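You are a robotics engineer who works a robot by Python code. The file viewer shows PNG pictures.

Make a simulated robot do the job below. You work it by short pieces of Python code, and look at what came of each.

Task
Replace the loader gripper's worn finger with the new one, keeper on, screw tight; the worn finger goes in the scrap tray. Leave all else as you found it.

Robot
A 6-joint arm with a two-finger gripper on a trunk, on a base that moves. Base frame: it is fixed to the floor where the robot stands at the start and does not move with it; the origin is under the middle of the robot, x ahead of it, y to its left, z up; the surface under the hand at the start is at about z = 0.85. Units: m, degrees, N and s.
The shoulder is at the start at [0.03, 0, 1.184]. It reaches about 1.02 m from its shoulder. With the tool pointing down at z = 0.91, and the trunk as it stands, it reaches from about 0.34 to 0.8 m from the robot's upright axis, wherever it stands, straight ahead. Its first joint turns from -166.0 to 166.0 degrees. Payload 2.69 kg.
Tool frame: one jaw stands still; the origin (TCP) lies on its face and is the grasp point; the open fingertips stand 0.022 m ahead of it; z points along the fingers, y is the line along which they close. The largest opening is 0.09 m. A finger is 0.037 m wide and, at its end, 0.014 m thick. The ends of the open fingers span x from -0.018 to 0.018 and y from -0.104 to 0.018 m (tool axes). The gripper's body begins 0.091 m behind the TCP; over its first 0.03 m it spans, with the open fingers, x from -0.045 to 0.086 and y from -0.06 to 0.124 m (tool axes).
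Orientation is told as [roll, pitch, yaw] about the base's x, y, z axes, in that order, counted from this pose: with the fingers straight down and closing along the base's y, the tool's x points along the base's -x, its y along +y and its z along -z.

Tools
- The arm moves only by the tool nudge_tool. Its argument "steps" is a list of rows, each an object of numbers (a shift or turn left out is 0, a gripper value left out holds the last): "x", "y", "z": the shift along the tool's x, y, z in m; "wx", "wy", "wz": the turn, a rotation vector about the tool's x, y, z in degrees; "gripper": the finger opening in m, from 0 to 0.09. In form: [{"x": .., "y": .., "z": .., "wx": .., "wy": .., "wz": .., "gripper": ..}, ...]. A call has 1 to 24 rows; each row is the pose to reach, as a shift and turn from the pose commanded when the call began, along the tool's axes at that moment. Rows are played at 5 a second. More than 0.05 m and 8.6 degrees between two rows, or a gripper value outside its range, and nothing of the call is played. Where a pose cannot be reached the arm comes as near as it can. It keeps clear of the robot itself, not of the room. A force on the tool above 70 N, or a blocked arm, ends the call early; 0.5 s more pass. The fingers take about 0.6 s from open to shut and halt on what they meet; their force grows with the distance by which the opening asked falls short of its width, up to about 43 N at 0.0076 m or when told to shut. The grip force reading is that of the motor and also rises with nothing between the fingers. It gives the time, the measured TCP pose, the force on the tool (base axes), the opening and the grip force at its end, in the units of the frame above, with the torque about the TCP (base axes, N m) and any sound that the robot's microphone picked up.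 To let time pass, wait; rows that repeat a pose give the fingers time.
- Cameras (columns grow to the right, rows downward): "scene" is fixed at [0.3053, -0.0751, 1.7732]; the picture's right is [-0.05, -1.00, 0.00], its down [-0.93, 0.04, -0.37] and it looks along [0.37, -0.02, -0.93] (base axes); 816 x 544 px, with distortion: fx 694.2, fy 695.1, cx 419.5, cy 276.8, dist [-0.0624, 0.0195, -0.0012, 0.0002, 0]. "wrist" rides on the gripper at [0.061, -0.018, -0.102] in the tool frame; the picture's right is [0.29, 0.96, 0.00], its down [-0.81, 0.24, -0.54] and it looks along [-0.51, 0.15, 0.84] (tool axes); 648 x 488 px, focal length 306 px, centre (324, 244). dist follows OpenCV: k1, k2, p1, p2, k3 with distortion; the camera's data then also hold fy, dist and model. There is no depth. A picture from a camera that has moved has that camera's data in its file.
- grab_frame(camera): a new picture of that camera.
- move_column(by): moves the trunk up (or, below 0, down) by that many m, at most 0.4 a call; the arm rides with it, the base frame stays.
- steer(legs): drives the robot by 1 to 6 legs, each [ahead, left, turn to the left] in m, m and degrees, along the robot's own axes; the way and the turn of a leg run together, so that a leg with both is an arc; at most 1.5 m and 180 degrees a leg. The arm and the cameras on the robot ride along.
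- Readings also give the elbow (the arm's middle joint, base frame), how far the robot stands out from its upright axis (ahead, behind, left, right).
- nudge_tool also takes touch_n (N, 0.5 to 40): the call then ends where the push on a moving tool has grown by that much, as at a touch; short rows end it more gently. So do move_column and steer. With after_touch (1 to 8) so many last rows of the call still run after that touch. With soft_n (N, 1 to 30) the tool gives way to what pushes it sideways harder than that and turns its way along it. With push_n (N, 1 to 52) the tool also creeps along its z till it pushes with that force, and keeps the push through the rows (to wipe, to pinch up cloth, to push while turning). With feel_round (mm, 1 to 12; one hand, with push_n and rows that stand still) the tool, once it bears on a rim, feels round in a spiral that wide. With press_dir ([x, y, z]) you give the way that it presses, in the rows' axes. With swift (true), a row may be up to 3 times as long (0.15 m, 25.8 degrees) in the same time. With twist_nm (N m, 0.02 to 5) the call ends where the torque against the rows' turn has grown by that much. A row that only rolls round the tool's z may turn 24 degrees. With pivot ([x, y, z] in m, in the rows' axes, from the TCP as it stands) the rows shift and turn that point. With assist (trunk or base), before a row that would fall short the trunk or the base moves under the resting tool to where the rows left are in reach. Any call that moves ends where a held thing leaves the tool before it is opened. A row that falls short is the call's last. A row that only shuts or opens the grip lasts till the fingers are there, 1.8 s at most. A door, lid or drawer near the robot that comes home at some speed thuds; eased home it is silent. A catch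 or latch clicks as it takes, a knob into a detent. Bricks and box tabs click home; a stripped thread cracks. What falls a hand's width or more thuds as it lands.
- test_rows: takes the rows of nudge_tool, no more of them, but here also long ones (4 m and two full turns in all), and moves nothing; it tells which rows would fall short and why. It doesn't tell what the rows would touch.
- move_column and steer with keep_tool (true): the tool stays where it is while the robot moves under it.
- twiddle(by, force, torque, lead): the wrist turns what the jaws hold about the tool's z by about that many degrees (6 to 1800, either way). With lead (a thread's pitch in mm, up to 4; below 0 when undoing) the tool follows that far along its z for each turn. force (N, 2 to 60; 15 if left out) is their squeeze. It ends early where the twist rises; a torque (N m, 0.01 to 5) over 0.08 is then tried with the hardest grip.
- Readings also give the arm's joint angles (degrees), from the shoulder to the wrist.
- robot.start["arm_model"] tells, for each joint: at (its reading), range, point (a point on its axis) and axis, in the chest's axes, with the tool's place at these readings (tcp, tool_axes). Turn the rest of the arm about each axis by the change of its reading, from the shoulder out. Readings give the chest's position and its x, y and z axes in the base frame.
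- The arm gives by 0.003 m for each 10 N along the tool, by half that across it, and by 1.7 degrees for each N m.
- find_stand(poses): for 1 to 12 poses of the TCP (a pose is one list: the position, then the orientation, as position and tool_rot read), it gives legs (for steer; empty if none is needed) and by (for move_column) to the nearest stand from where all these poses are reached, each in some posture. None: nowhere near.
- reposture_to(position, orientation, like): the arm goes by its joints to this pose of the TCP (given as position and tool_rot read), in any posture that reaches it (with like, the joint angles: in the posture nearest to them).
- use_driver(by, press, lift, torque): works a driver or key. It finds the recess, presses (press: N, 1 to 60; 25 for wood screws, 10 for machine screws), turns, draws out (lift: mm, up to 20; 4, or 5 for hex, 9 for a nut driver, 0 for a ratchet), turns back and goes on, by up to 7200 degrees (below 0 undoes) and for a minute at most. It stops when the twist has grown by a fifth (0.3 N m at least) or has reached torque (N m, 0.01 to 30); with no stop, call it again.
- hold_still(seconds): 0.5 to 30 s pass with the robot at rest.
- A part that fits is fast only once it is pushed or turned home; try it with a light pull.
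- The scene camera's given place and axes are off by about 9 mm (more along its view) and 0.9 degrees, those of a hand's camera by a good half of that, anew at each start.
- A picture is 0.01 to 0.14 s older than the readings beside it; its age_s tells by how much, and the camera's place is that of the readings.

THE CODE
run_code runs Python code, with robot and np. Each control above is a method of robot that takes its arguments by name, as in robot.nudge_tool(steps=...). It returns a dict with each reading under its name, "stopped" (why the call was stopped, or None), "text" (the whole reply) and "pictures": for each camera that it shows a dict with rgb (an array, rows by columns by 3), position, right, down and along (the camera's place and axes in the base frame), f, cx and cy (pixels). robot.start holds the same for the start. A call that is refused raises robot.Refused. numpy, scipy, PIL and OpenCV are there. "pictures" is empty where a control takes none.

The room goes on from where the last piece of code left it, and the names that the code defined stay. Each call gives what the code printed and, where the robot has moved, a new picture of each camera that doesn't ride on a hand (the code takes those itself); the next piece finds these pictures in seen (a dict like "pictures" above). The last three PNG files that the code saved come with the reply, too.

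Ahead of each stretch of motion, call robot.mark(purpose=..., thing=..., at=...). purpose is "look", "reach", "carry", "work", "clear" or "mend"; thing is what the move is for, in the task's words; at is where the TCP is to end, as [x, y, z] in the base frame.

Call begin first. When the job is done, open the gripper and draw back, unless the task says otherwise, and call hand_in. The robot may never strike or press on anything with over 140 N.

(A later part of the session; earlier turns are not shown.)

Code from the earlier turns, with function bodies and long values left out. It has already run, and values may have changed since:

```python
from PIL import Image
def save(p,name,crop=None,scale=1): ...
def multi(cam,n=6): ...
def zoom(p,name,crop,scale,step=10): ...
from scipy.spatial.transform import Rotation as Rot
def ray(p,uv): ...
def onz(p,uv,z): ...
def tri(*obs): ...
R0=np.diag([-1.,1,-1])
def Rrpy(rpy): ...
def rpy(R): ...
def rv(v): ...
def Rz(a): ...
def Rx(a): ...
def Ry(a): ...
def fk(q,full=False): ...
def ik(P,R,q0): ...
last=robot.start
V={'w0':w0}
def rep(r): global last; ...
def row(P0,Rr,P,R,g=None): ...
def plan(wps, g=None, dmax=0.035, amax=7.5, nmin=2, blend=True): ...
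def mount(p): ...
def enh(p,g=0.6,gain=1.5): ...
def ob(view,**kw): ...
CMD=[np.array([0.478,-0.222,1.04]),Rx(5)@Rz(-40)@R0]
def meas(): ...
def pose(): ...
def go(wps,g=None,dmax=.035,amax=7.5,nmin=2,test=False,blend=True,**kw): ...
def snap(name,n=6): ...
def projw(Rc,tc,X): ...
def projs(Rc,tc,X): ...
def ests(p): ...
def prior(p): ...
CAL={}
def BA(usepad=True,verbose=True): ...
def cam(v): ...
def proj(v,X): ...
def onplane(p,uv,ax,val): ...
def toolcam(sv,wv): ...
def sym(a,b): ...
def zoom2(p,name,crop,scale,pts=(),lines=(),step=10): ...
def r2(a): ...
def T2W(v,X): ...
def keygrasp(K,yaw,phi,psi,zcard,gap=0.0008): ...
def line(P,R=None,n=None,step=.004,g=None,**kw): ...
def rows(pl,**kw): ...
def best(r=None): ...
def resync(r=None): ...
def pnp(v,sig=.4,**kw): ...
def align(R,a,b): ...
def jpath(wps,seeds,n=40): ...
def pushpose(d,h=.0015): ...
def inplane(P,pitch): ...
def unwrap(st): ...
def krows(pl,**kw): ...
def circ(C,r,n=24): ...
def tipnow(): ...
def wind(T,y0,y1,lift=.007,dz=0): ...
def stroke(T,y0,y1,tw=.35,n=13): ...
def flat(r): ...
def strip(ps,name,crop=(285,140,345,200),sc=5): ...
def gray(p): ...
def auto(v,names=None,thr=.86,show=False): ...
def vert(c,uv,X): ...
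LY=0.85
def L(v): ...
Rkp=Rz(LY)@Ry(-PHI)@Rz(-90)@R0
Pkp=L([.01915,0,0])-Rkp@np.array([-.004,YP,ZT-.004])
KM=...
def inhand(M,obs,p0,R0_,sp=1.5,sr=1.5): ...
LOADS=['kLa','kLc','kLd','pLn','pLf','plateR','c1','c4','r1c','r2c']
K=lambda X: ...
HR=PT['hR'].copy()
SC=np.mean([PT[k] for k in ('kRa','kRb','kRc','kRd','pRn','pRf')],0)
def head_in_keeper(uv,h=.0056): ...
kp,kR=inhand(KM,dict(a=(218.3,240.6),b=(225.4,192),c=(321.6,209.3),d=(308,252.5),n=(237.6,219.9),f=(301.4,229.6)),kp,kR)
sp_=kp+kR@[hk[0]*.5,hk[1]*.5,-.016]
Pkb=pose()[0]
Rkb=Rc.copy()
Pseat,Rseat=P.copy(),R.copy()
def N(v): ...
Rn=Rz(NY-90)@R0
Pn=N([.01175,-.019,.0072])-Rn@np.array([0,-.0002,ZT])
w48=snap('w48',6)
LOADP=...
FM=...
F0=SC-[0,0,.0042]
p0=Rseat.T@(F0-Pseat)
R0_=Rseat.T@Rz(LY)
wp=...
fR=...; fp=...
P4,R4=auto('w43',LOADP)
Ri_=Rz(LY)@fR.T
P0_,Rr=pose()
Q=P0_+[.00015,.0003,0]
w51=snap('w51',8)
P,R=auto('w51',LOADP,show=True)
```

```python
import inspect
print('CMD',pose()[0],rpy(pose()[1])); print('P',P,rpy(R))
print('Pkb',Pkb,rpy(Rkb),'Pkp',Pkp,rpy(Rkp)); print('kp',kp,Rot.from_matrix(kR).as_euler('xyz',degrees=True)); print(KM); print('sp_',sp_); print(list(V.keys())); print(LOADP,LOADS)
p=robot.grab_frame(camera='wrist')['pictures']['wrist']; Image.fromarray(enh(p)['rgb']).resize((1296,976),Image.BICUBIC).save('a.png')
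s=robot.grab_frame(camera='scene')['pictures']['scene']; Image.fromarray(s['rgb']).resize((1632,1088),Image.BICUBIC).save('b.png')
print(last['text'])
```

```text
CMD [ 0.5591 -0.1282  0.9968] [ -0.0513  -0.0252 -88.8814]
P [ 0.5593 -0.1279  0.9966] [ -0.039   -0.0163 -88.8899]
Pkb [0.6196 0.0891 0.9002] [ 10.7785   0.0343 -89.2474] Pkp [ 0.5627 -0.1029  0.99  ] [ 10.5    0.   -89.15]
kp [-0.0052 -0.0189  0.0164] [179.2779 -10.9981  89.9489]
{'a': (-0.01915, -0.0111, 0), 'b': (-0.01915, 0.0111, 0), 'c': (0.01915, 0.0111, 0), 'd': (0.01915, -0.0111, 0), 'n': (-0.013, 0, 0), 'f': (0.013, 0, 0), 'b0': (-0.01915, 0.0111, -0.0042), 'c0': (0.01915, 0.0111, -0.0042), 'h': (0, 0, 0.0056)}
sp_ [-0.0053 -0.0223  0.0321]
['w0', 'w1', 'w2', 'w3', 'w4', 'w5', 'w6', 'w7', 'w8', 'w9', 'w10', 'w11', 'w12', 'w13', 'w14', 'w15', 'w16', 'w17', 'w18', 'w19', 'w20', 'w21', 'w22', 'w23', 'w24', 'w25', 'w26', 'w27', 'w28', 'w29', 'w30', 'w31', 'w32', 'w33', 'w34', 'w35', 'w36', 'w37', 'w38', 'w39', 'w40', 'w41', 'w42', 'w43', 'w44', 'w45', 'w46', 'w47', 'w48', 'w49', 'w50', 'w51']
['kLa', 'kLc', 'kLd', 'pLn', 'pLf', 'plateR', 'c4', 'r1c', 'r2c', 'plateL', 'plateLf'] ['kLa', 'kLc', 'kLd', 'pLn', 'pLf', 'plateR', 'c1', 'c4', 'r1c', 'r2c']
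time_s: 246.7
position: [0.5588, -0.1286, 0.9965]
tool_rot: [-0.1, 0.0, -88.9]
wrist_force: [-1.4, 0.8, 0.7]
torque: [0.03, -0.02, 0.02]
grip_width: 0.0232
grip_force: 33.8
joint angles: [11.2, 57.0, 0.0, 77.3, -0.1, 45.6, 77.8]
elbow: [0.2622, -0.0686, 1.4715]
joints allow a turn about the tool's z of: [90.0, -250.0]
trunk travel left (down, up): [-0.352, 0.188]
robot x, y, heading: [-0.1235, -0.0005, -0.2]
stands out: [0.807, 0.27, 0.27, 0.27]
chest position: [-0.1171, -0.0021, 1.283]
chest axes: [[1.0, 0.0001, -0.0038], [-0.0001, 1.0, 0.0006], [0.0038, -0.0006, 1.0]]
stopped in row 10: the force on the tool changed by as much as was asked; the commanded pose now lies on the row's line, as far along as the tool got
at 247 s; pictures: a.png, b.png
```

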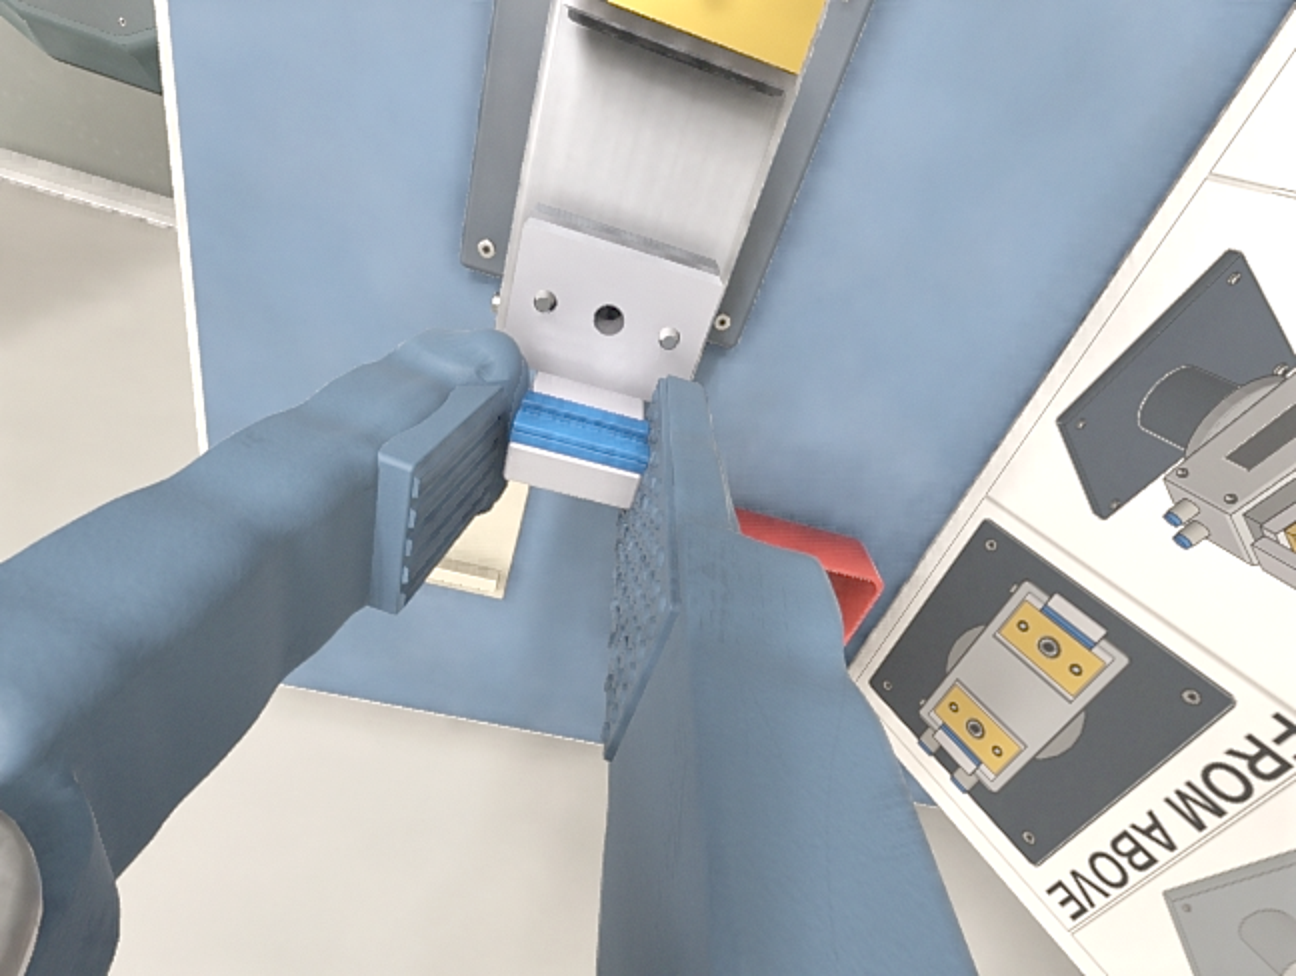

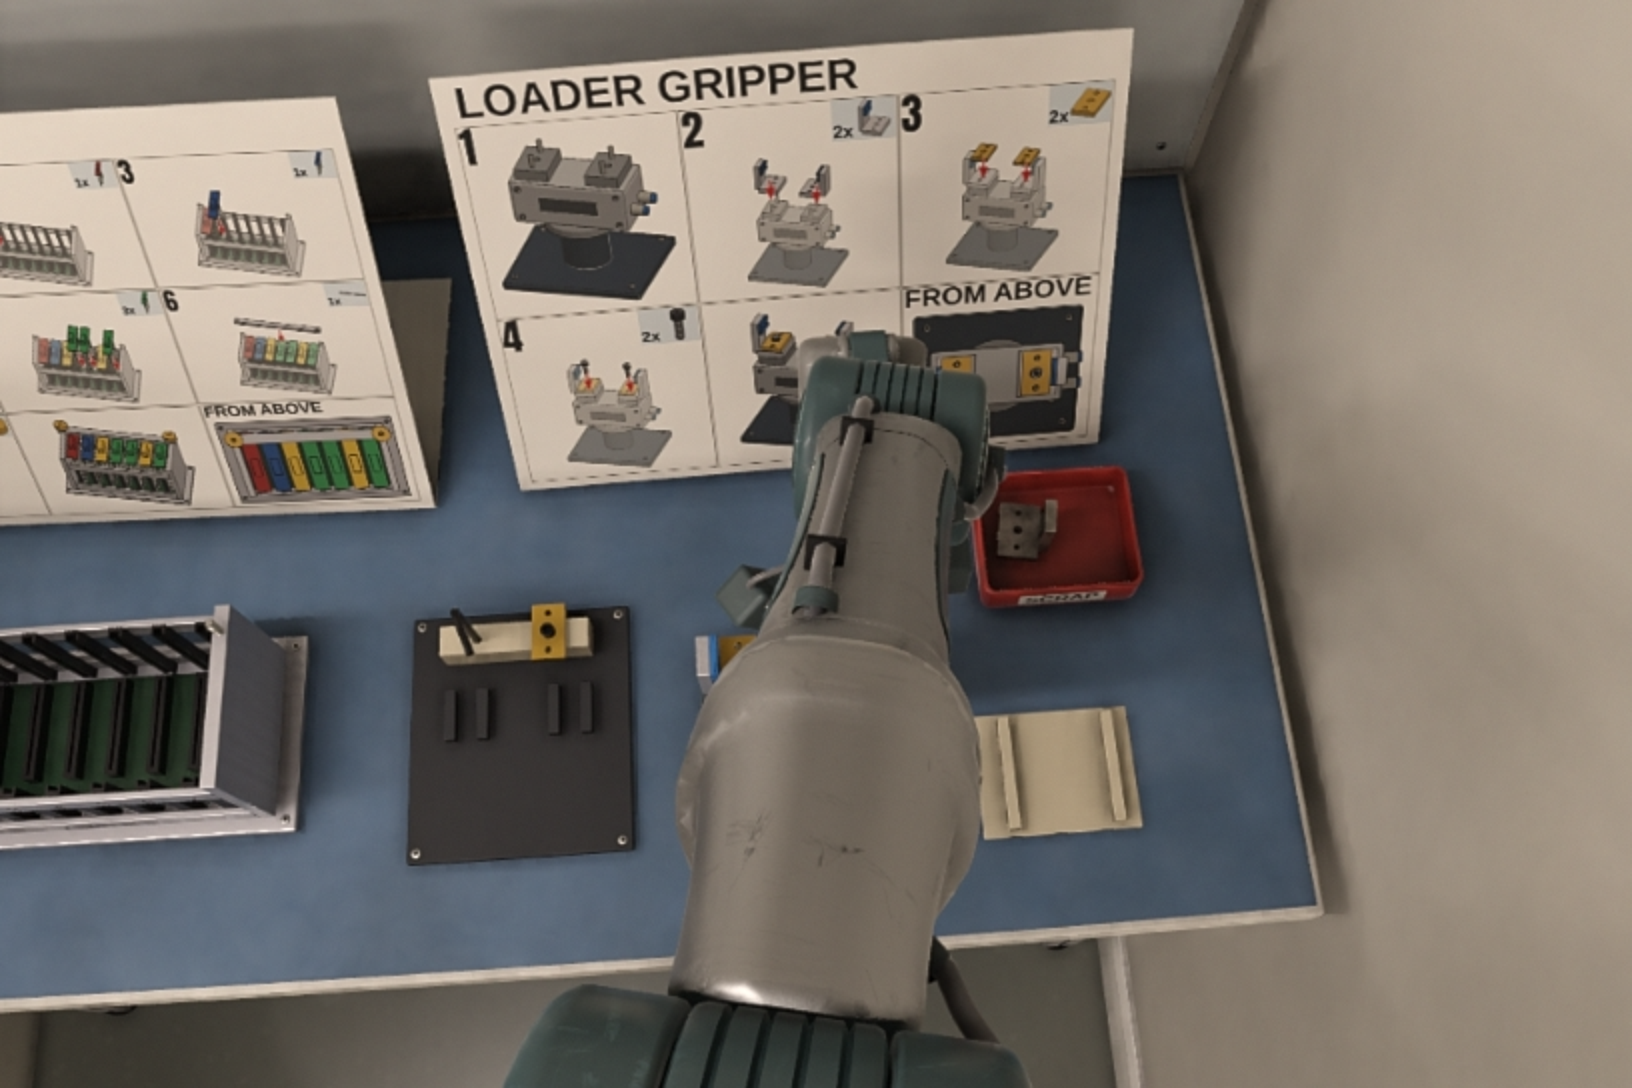

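```python
CMD[:]=[P.copy(),R.copy()]
robot.mark(purpose='work',thing='new finger',at=(P+[0,0,-.002]).tolist())
r=rows([(P+[0,0,-.001],R),(P+[0,0,-.002],R),(P+[0,0,-.002],R),(P+[0,0,-.002],R)])
p=snap('w52'); auto('w52',LOADP)
zoom(enh(p),'a.png',(220,90,400,270),5)
```

```text
{'time_s': 247.5, 'stopped': None, 'position': [0.5588, -0.1286, 0.9964], 'tool_rot': [-0.1, 0.0, -88.9], 'wrist_force': [-2.0, 0.9, 4.4], 'torque': [0.09, 0.01, 0.02], 'grip_width': 0.0232, 'grip_force': 33.4, 'joint angles': [11.2, 57.1, 0.0, 77.1, 0.1, 45.6, 77.7]}
   ['mean force: [-1.68, 1.16, 5.46]', "joints allow a turn about the tool's z of: [90.0, -250.0]"]
   meas-target mm [-0.1 -0.3  2.1] deg [ 0.03 -0.02  0.02]
auto w52 3 pts med 0.22 bad [] [ 0.02  0.01 -0.03  0.22  0.44 -0.07] P [ 0.5594 -0.1278  0.9966]
at 248 s; pictures: scene, a.png
```

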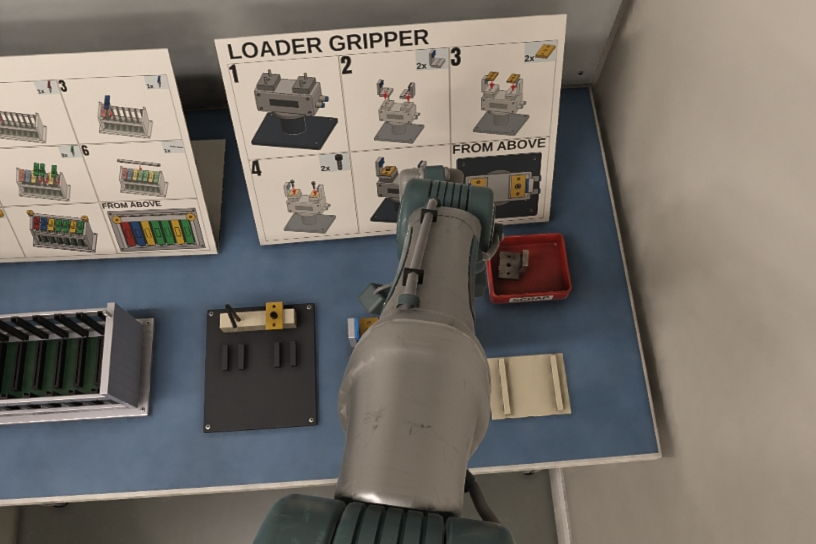

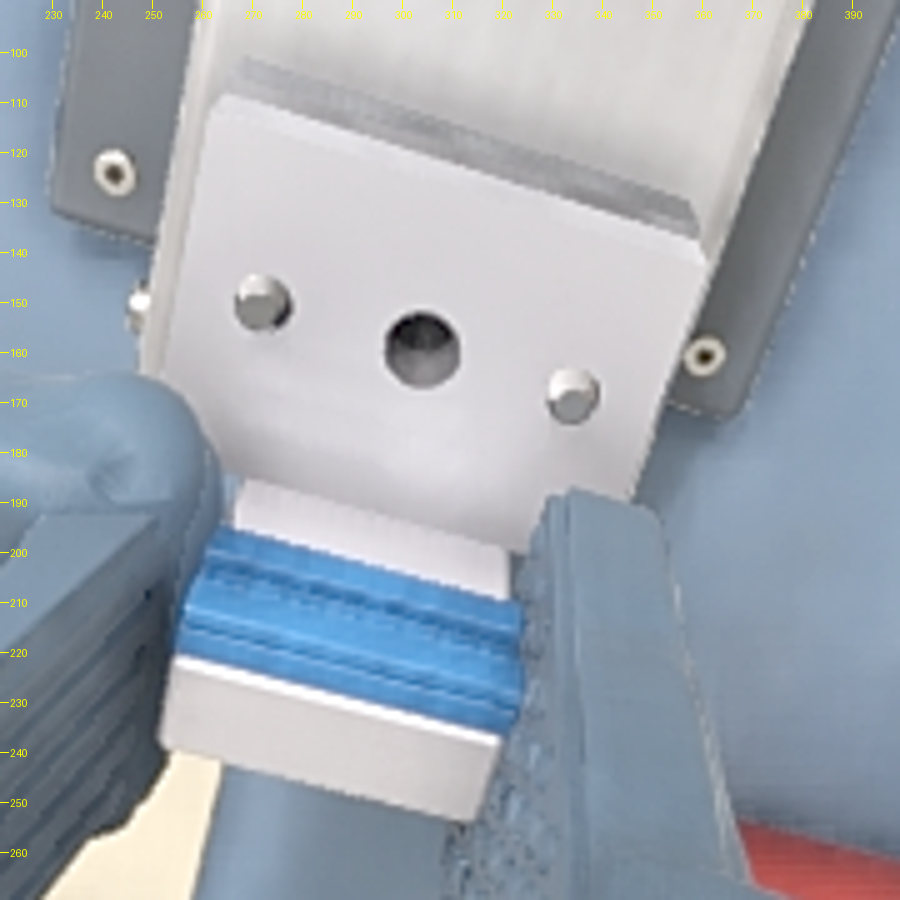

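```python
robot.mark(purpose='clear',thing='new finger',at=(P+R[:,1]*.003+[0,0,.045]).tolist())
Py=P+R[:,1]*.003
r=rows([(P,R),(P,R,.035),(Py,R,.035),(Py+[0,0,.008],R,.036),(Py+[0,0,.024],R,.04),(Py+[0,0,.045],R,.046)])
p=snap('w53'); auto('w53',LOADP)
save(enh(p),'a.png',scale=2)
```

```text
{'time_s': 249.5, 'stopped': None, 'position': [0.5626, -0.1284, 1.0404], 'tool_rot': [0.0, -0.5, -89.0], 'wrist_force': [0.0, 0.1, 0.7], 'torque': [-0.02, -0.02, 0.01], 'grip_width': 0.0461, 'grip_force': 0.1, 'joint angles': [11.0, 53.3, 0.0, 77.1, -0.5, 49.3, 78.2]}
   ["joints allow a turn about the tool's z of: [90.0, -250.0]"]
   meas-target mm [ 0.2 -0.2 -1.2] deg [-0.46 -0.05 -0.03]
auto w53 5 pts med 0.30 bad [] [ 0.06  0.02 -0.03  0.56 -0.07 -0.56] P [ 0.563  -0.1281  1.0398] 
at 250 s; pictures: scene, a.png
```

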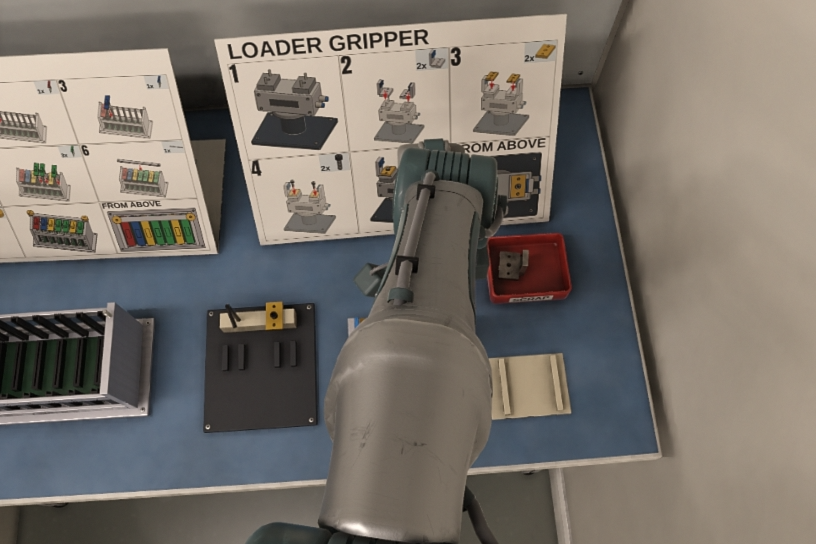

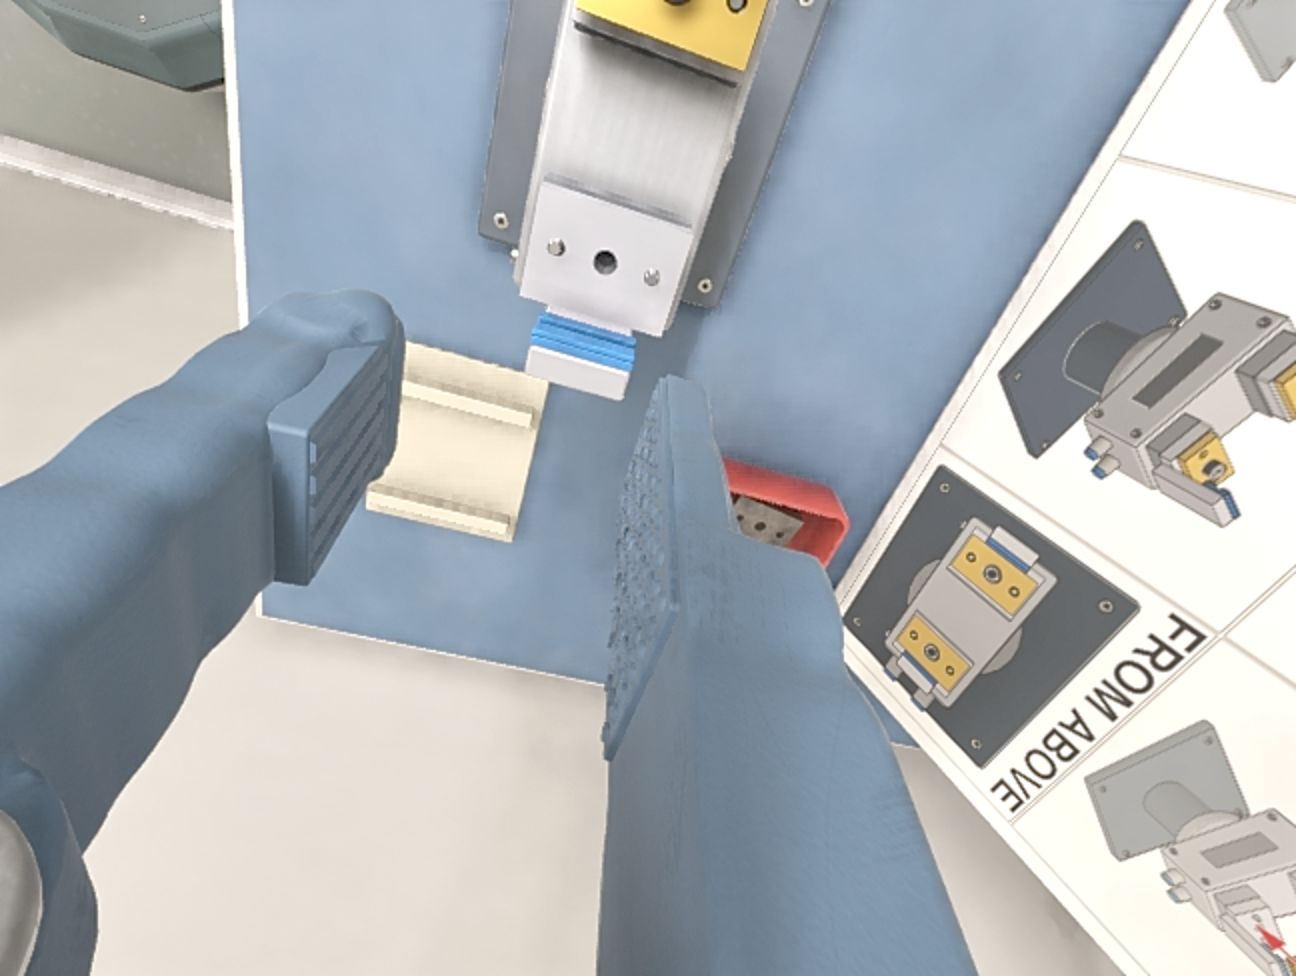

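```python
CMD[:]=[x.copy() for x in CAL['T']['w53']]
Pa=Pkb+Rkp[:,1]*.002
robot.mark(purpose='reach',thing='keeper',at=Pkb.tolist())
r=go([([.612,.06,1.04],Rkp),(Pa+[0,0,.085],Rkp),(Pa+[0,0,.014],Rkp)],dmax=.04)
BLK=['b1','b2','b3','b4','plateLf','matRf','matLf']
p=snap('w54'); auto('w54',BLK,show=True)
save(enh(p),'a.png',scale=2)
KC=HR+[0,0,.0042]
pts=[proj('w54',KC+Rz(.8)@np.array(KM[k]))[0] for k in KM]
print(dict(zip(KM,np.round(pts,1).tolist())))
zoom2(enh(p),'b.png',(200,160,350,270),7,pts=pts)
```

```text
{'time_s': 252.7, 'stopped': None, 'position': [0.6213, 0.0892, 0.9158], 'tool_rot': [10.6, -0.1, -89.3], 'wrist_force': [0.0, -0.4, 0.1], 'torque': [-0.02, 0.01, -0.02], 'grip_width': 0.0461, 'grip_force': 0.1, 'joint angles': [-7.6, 67.0, 0.0, 71.0, -2.6, 31.3, 98.9]}
   ["joints allow a turn about the tool's z of: [70.0, -270.0]"]
   meas-cmd mm [-0.2  0.1  1.2] deg [-0.1  -0.1  -0.15]
auto w54 3 pts med 0.14 bad [] [ 0.01 -0.    0.01 -0.57  0.11  0.19] P [0.6212 0.0899 0.9159] ['b2', 'b4', 'plateLf']
{'a': [217.1, 221.1], 'b': [222.9, 175.7], 'c': [311.3, 193.3], 'd': [299.1, 233.8], 'n': [234.6, 202.0], 'f': [292.3, 212.1], 'b0': [223.8, 171.8], 'c0': [310.0, 189.3], 'h': [264.6, 213.3]}
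at 253 s; pictures: scene, a.png, b.png
```

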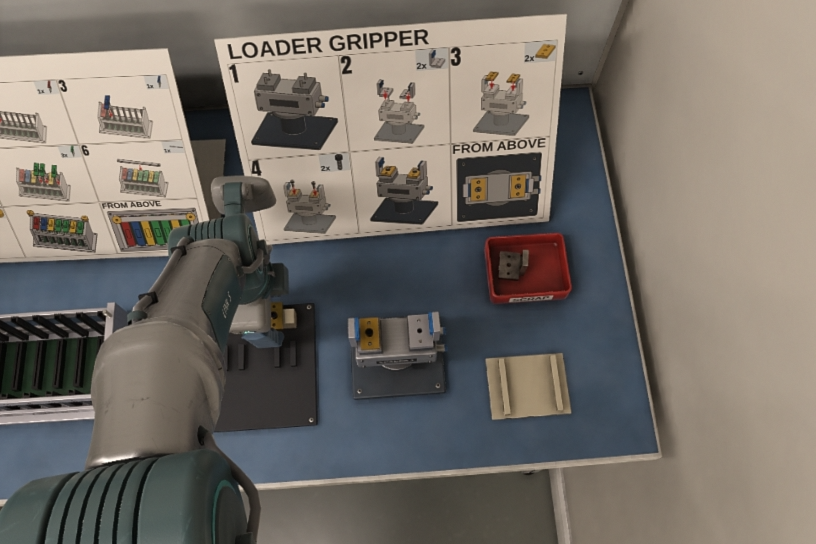

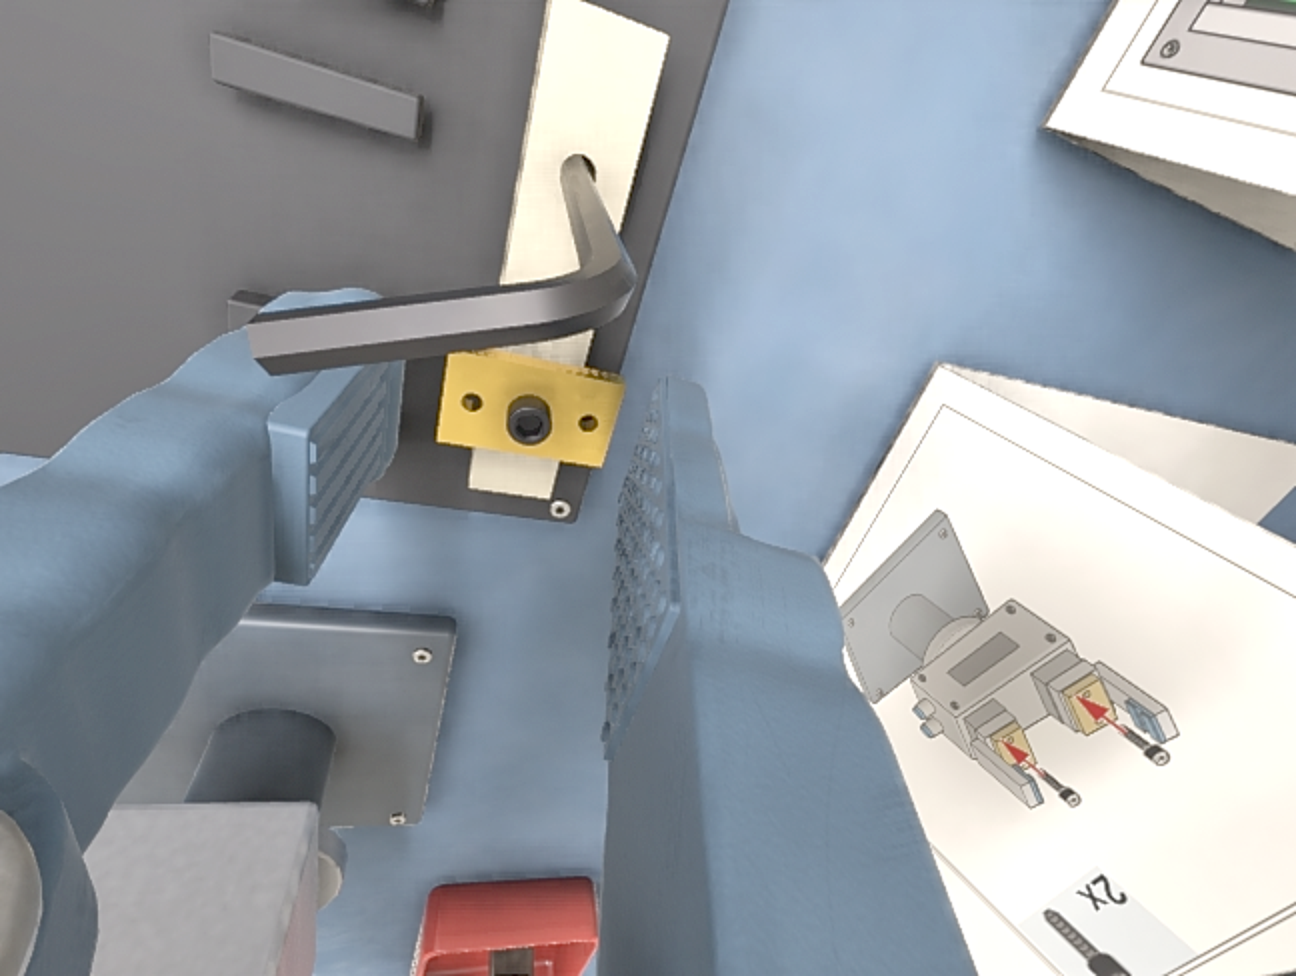

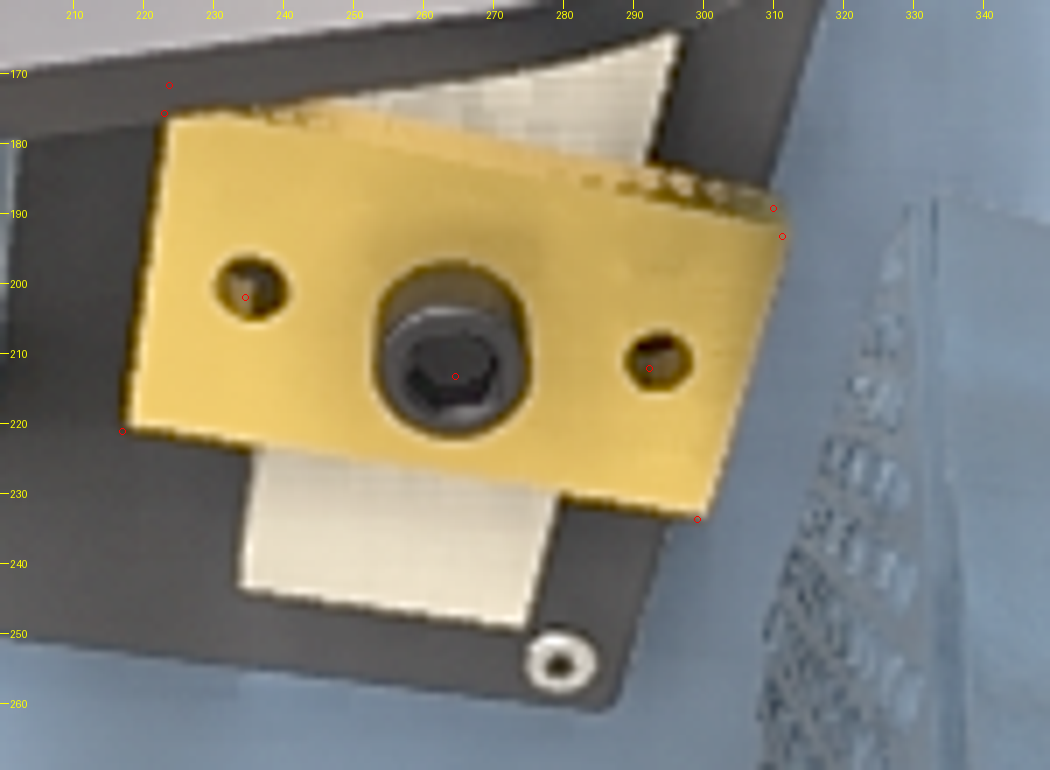

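```python
c=cam('w54'); ob=dict(a=(217.8,220.3),c=(312.4,192.3),d=(300.3,233.2),n=(235.4,200.8),f=(293.5,211.1))
W={k:onz(c,u,KC[2]) for k,u in ob.items()}
Kc=np.mean([W[k]-Rz(.8)@np.array(KM[k]) for k in W],0)
print('Kc',Kc,'yaw',np.degrees(np.arctan2(*(W['f']-W['n'])[1::-1])),np.degrees(np.arctan2(*(W['d']-W['a'])[1::-1])),'len',np.linalg.norm(W['f']-W['n']),np.linalg.norm(W['d']-W['a']))
print('offset in-hand',-Rkp@kp,'orig',Pkp-SC)
Pg=Kc+np.array([.0161,.0048,.0193]); print(Pg)
edge=Kc+Rz(.8)@np.array([.01915,0,0]); print('far edge in tool',Rkp.T@(edge-Pg))
```

```text
Kc [0.6041 0.0842 0.8804] yaw 0.7931060692118226 0.7265207320432628 len 0.026159246673277455 0.03851024547366862
offset in-hand [0.0155 0.0055 0.0196] orig [0.0163 0.0043 0.0189]
[0.6202 0.089  0.8997]
far edge in tool [-0.0046 -0.0006  0.0195]
at 253 s; pictures: none, as the robot has not moved
```

```python
CMD[:]=[x.copy() for x in CAL['T']['w54']]
ey=Rkp[:,1]; ex=np.array([1,0,0.])
r=rows([(Pg+ex*.002+[0,0,.008],Rkp),(Pg+ex*.002+[0,0,.003],Rkp),(Pg+ex*.0015+[0,0,.0005],Rkp),(Pg+ex*.0005,Rkp),(Pg+ex*.0005,Rkp)])
p=snap('w55'); P,R=auto('w55',BLK,show=True)
print('P-Pg',(P-Pg)*1e3,rpy(R),'far edge in tool',R.T@(edge-P))
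pts=[proj('w55',Kc+Rz(.8)@np.array(KM[k]))[0] for k in KM]
print(dict(zip(KM,np.round(pts,1).tolist())))
zoom2(enh(p),'b.png',(190,160,350,280),7,pts=pts)
```

```text
{'time_s': 253.7, 'stopped': None, 'position': [0.6204, 0.087, 0.9006], 'tool_rot': [10.6, -0.1, -89.3], 'wrist_force': [0.2, 0.2, 0.9], 'torque': [-0.03, 0.01, -0.02], 'grip_width': 0.0461, 'grip_force': 0.1, 'joint angles': [-7.5, 68.5, 0.0, 70.4, -2.6, 30.3, 98.8]}
   ["joints allow a turn about the tool's z of: [70.0, -270.0]"]
   meas-target mm [-0.1 -0.7  0.8] deg [-0.08 -0.15 -0.09]
auto w55 2 pts med 0.16 bad [] [-0.02 -0.01  0.05 -0.01 -0.25  0.29] P [0.6206 0.0881 0.9008] ['b4', 'plateLf']
P-Pg [ 0.3691 -0.9338  1.0457] [ 10.6529  -0.0967 -89.1847] far edge in tool [-0.0036 -0.0012  0.0205]
{'a': [216.7, 235.7], 'b': [223.2, 186.5], 'c': [320.7, 205.0], 'd': [306.6, 248.3], 'n': [236.0, 214.9], 'f': [299.5, 225.3], 'b0': [224.1, 181.9], 'c0': [319.0, 200.2], 'h': [269.3, 227.6]}
at 254 s; pictures: scene, b.png
```

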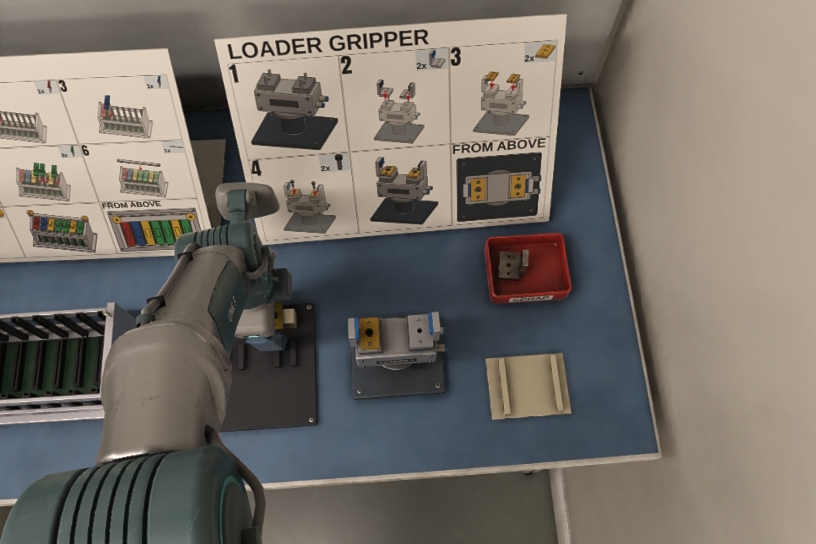

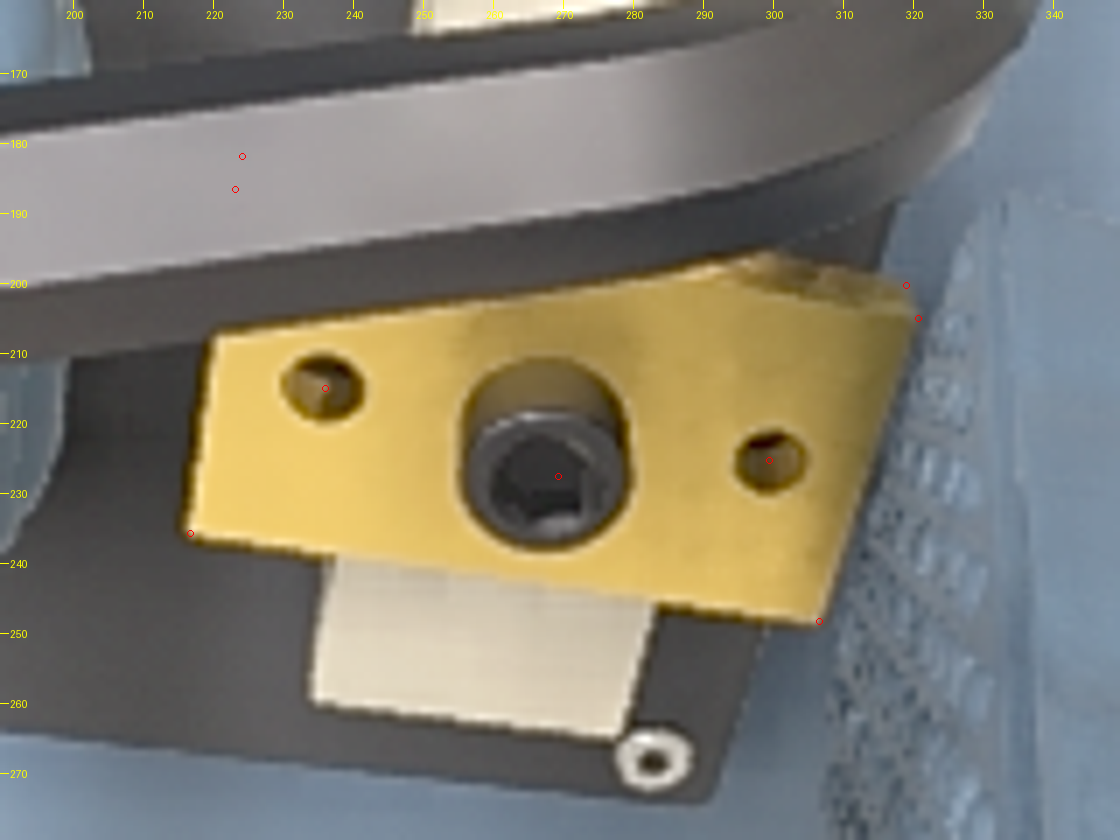

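```python
CMD[:]=[P.copy(),R.copy()]
r=rows([(Pg,R),(Pg,R,.042),(Pg,R,.0335),(Pg,R,.0335)])
p=snap('w56'); P,R=auto('w56',BLK,show=True)
print('P-Pg',(P-Pg)*1e3,rpy(R),'far edge in tool',R.T@(edge-P))
pts=[proj('w56',Kc+Rz(.8)@np.array(KM[k]))[0] for k in KM]
print(dict(zip(KM,np.round(pts,1).tolist())))
zoom2(enh(p),'b.png',(190,160,350,280),7,pts=pts)
```

```text
{'time_s': 255.2, 'stopped': None, 'position': [0.6202, 0.0887, 0.8992], 'tool_rot': [10.3, 0.1, -89.2], 'wrist_force': [0.7, -0.5, 0.1], 'torque': [0.0, 0.04, -0.01], 'grip_width': 0.0372, 'grip_force': 20.9, 'joint angles': [-7.5, 68.7, 0.0, 70.2, -2.2, 30.5, 98.5]}
   ['mean force: [0.17, -0.26, 0.09]', "joints allow a turn about the tool's z of: [70.0, -270.0]"]
   meas-target mm [ 0.5  0.4 -0.2] deg [0.16 0.26 0.06]
auto w56 3 pts med 0.07 bad [] [-0.    0.01 -0.06 -0.38 -0.31  0.47] P [0.6203 0.0891 0.9   ] ['b2', 'b4', 'plateLf']
P-Pg [0.1361 0.0715 0.2612] [ 10.3872   0.0596 -89.1851] far edge in tool [-0.0047 -0.0007  0.0197]
{'a': [217.0, 238.8], 'b': [223.6, 190.0], 'c': [321.0, 208.3], 'd': [306.9, 251.4], 'n': [236.4, 218.2], 'f': [299.8, 228.5], 'b0': [224.5, 185.2], 'c0': [319.3, 203.5], 'h': [269.5, 230.9]}
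at 255 s; pictures: scene, b.png
```

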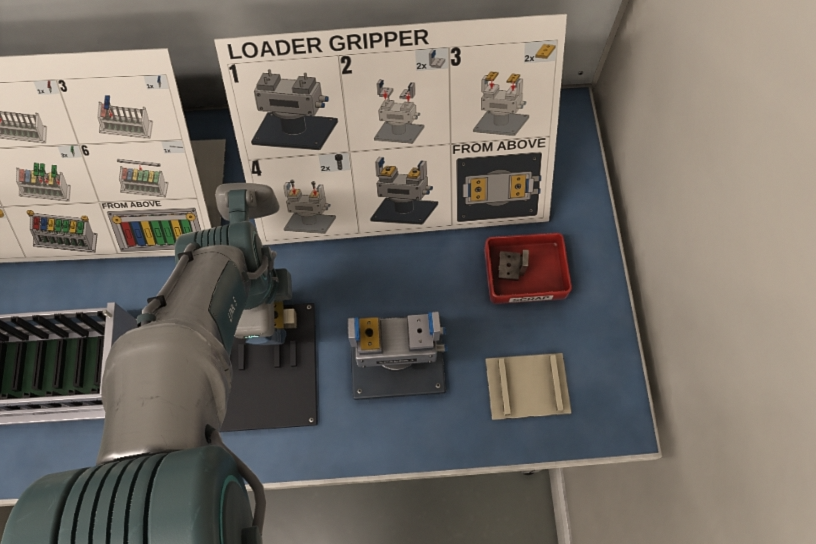

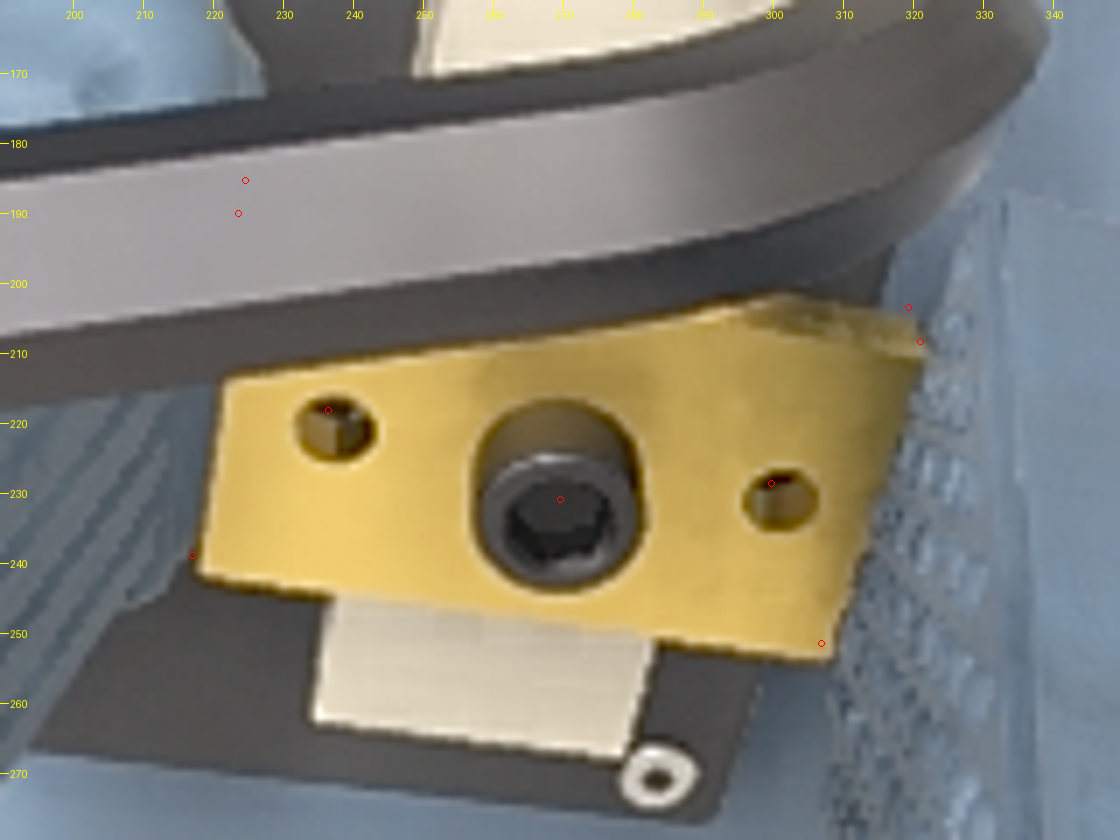

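```python
CMD[:]=[P.copy(),R.copy()]
Ptop=SC+np.array([.0161,.005,.0193])
robot.mark(purpose='carry',thing='keeper',at=Ptop.tolist())
r=rows([(P+[0,0,z],R) for z in (.002,.005,.010,.016,.024)])
p=snap('w57'); zoom(enh(p),'b.png',(190,160,350,280),7)
if r['grip_width']>.036 and not r['stopped']:
    r=go([(P+[0,-.004,.09],R),([.60,.03,1.05],Rkp),(Ptop+[0,.012,.06],Rkp),(Ptop+[0,.005,.024],Rkp)],dmax=.025)
    p=snap('w58'); P,R=auto('w58',LOADP,show=True)
    save(enh(p),'a.png',scale=2); zoom(enh(p),'b.png',(190,160,350,280),7)
```

```text
{'time_s': 256.6, 'stopped': None, 'position': [0.618, 0.0893, 0.9242], 'tool_rot': [10.3, 0.0, -89.2], 'wrist_force': [0.5, 0.3, -0.1], 'torque': [-0.05, -0.03, -0.01], 'grip_width': 0.0372, 'grip_force': 20.9, 'joint angles': [-7.6, 66.0, 0.0, 71.8, -2.3, 31.6, 98.6]}
   ["joints allow a turn about the tool's z of: [70.0, -270.0]"]
   meas-target mm [-1.3  0.7  0.5] deg [-0.06 -0.02  0.02]
{'time_s': 260.7, 'stopped': None, 'position': [0.5601, -0.0976, 1.0107], 'tool_rot': [10.3, 0.1, -89.2], 'wrist_force': [0.8, 0.5, 0.2], 'torque': [-0.03, 0.05, 0.03], 'grip_width': 0.0372, 'grip_force': 21.3, 'joint angles': [9.1, 50.7, 0.0, 89.1, 3.7, 29.8, 77.0]}
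   ["joints allow a turn about the tool's z of: [90.0, -250.0]"]
   meas-cmd mm [-2.4 -0.4 -3.7] deg [ 0.1   0.2  -0.05]
auto w58 6 pts med 0.13 bad [] [-0.07  0.   -0.01  0.1  -0.05  0.66] P [ 0.5606 -0.0963  1.0119] ['kLa', 'pLn', 'pLf', 'c4', 'r1c', 'r2c']
at 261 s; pictures: scene, a.png, b.png
```

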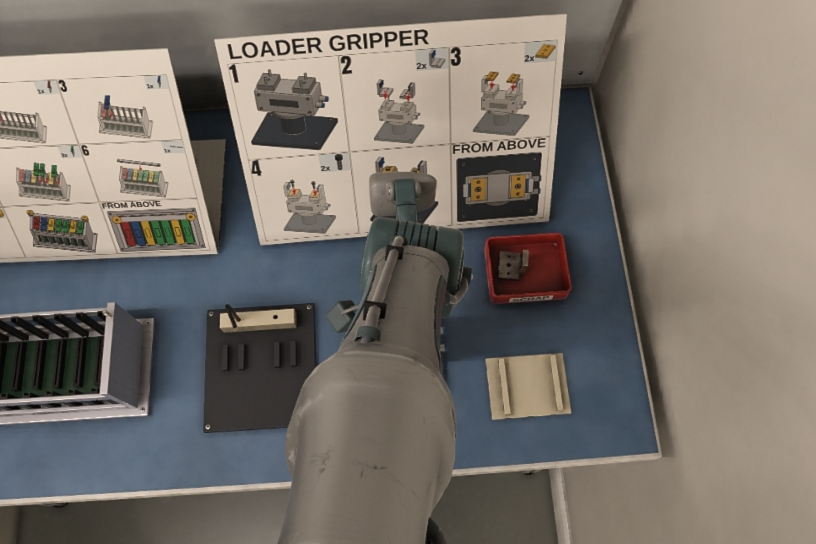

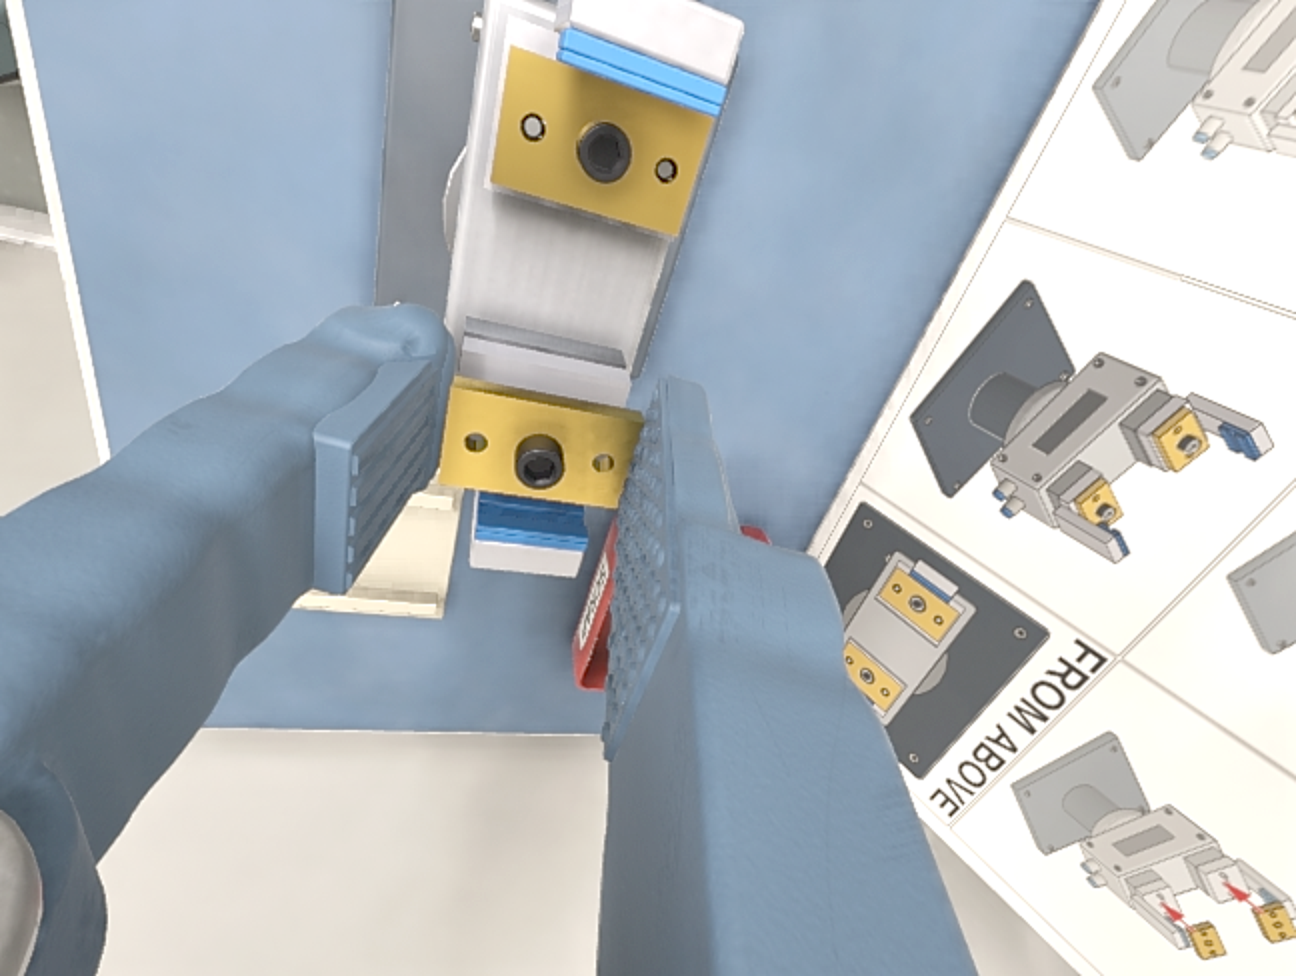

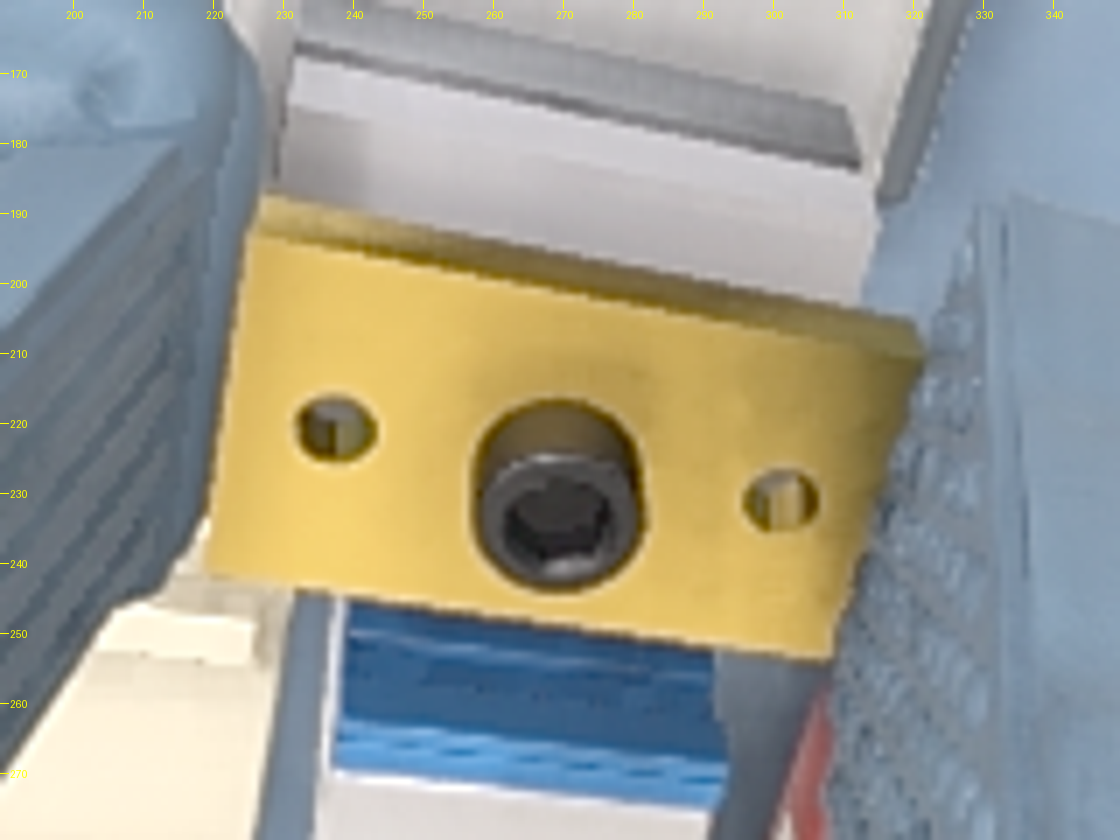

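```python
kp,kR=inhand(KM,dict(a=(218.0,241.5),b=(225.0,192.8),c=(321.8,210.6),d=(308.2,253.7),n=(237.4,220.8),f=(301.0,231.0),b0=(226.4,187.3),c0=(320,205.6)),kp,kR)
print('keeper-SC mm',(P+R@kp-SC)*1e3,'rot',Rot.from_matrix(R@kR).as_euler('xyz',degrees=True))
print('head',head_in_keeper((269.3,233.8))*1e3)
# finger upright check
c=cam('w58')
for u in [(237.3,269.5),(291.6,274.8),(237.8,262.8),(293,268.4)]: print(Rz(-LY)@(onz(c,u,.998)-SC)*1e3)
for u in [(231.3,167),(315.2,185)]: print('foot',Rz(-LY)@(onz(c,u,.963)-SC)*1e3)
print(F0)
```

```text
inhand [-0.27 -0.39 -0.2  -0.16  0.06 -0.5 ] sd [0.64 0.61 0.3  0.18 0.06 0.31] res [ 0.2 -0.1  0.1 -0.3  0.2 -0.1 -0.3  0.1  0.3 -0.1 -0.2 -0.2 -0.5  0.5  0.2  0.2]
keeper-SC mm [-1.3541  5.3356 21.767 ] rot [-0.9785  0.1904  0.694 ]
head [-0.5419 -0.3927  5.6   ]
[-11.295  -15.177   26.9372]
[ 12.051  -14.7321  26.9372]
[-11.5928 -11.5922  26.9372]
[ 11.7977 -11.0698  26.9372]
foot [-19.8626  14.9539  -8.0628]
foot [20.1724 14.7916 -8.0628]
[ 0.5464 -0.1072  0.9669]
at 261 s; pictures: none, as the robot has not moved
```

```python
CMD[:]=[P.copy(),R.copy()]
Rs_=Rz(.12)@Rx(.6)@Ry(-.1)@R
def kpose(d): return (SC+np.array(d)/1e3-Rs_@kp,Rs_)
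r=rows([kpose([-.5,3.5,18]),kpose([0,2,15.5]),kpose([0,1.3,13.8]),kpose([0,1.3,13.8])])
def kcheck(v):
    global P,R
    p=snap(v); P,R=auto(v,LOADP)
    print('keeper-SC mm',(P+R@kp-SC)*1e3,'rot',Rot.from_matrix(R@kR).as_euler('xyz',degrees=True))
    zoom2(enh(p),'b.png',(190,160,350,300),7,pts=[proj('tool',kp+kR@np.array(KM[k]))[0] for k in KM])
    return p
p=kcheck('w59')
```

```text
{'time_s': 261.7, 'stopped': None, 'position': [0.5624, -0.1015, 1.0044], 'tool_rot': [11.0, 0.5, -89.2], 'wrist_force': [-0.7, -0.1, -0.7], 'torque': [0.0, -0.01, 0.02], 'grip_width': 0.0372, 'grip_force': 20.9, 'joint angles': [9.8, 51.5, 0.0, 88.8, 5.3, 29.1, 75.1]}
   ["joints allow a turn about the tool's z of: [90.0, -240.0]"]
   meas-target mm [ 0.  -0.7  0.6] deg [-0.06 -0.44 -0.13]
auto w59 8 pts med 0.16 bad [] [-0.01  0.01  0.04  0.51 -0.34  1.15] P [ 0.5625 -0.1015  1.0058] 
keeper-SC mm [ 0.694   0.298  15.4167] rot [-0.4575 -0.3468  0.7259]
at 262 s; pictures: scene, b.png
```

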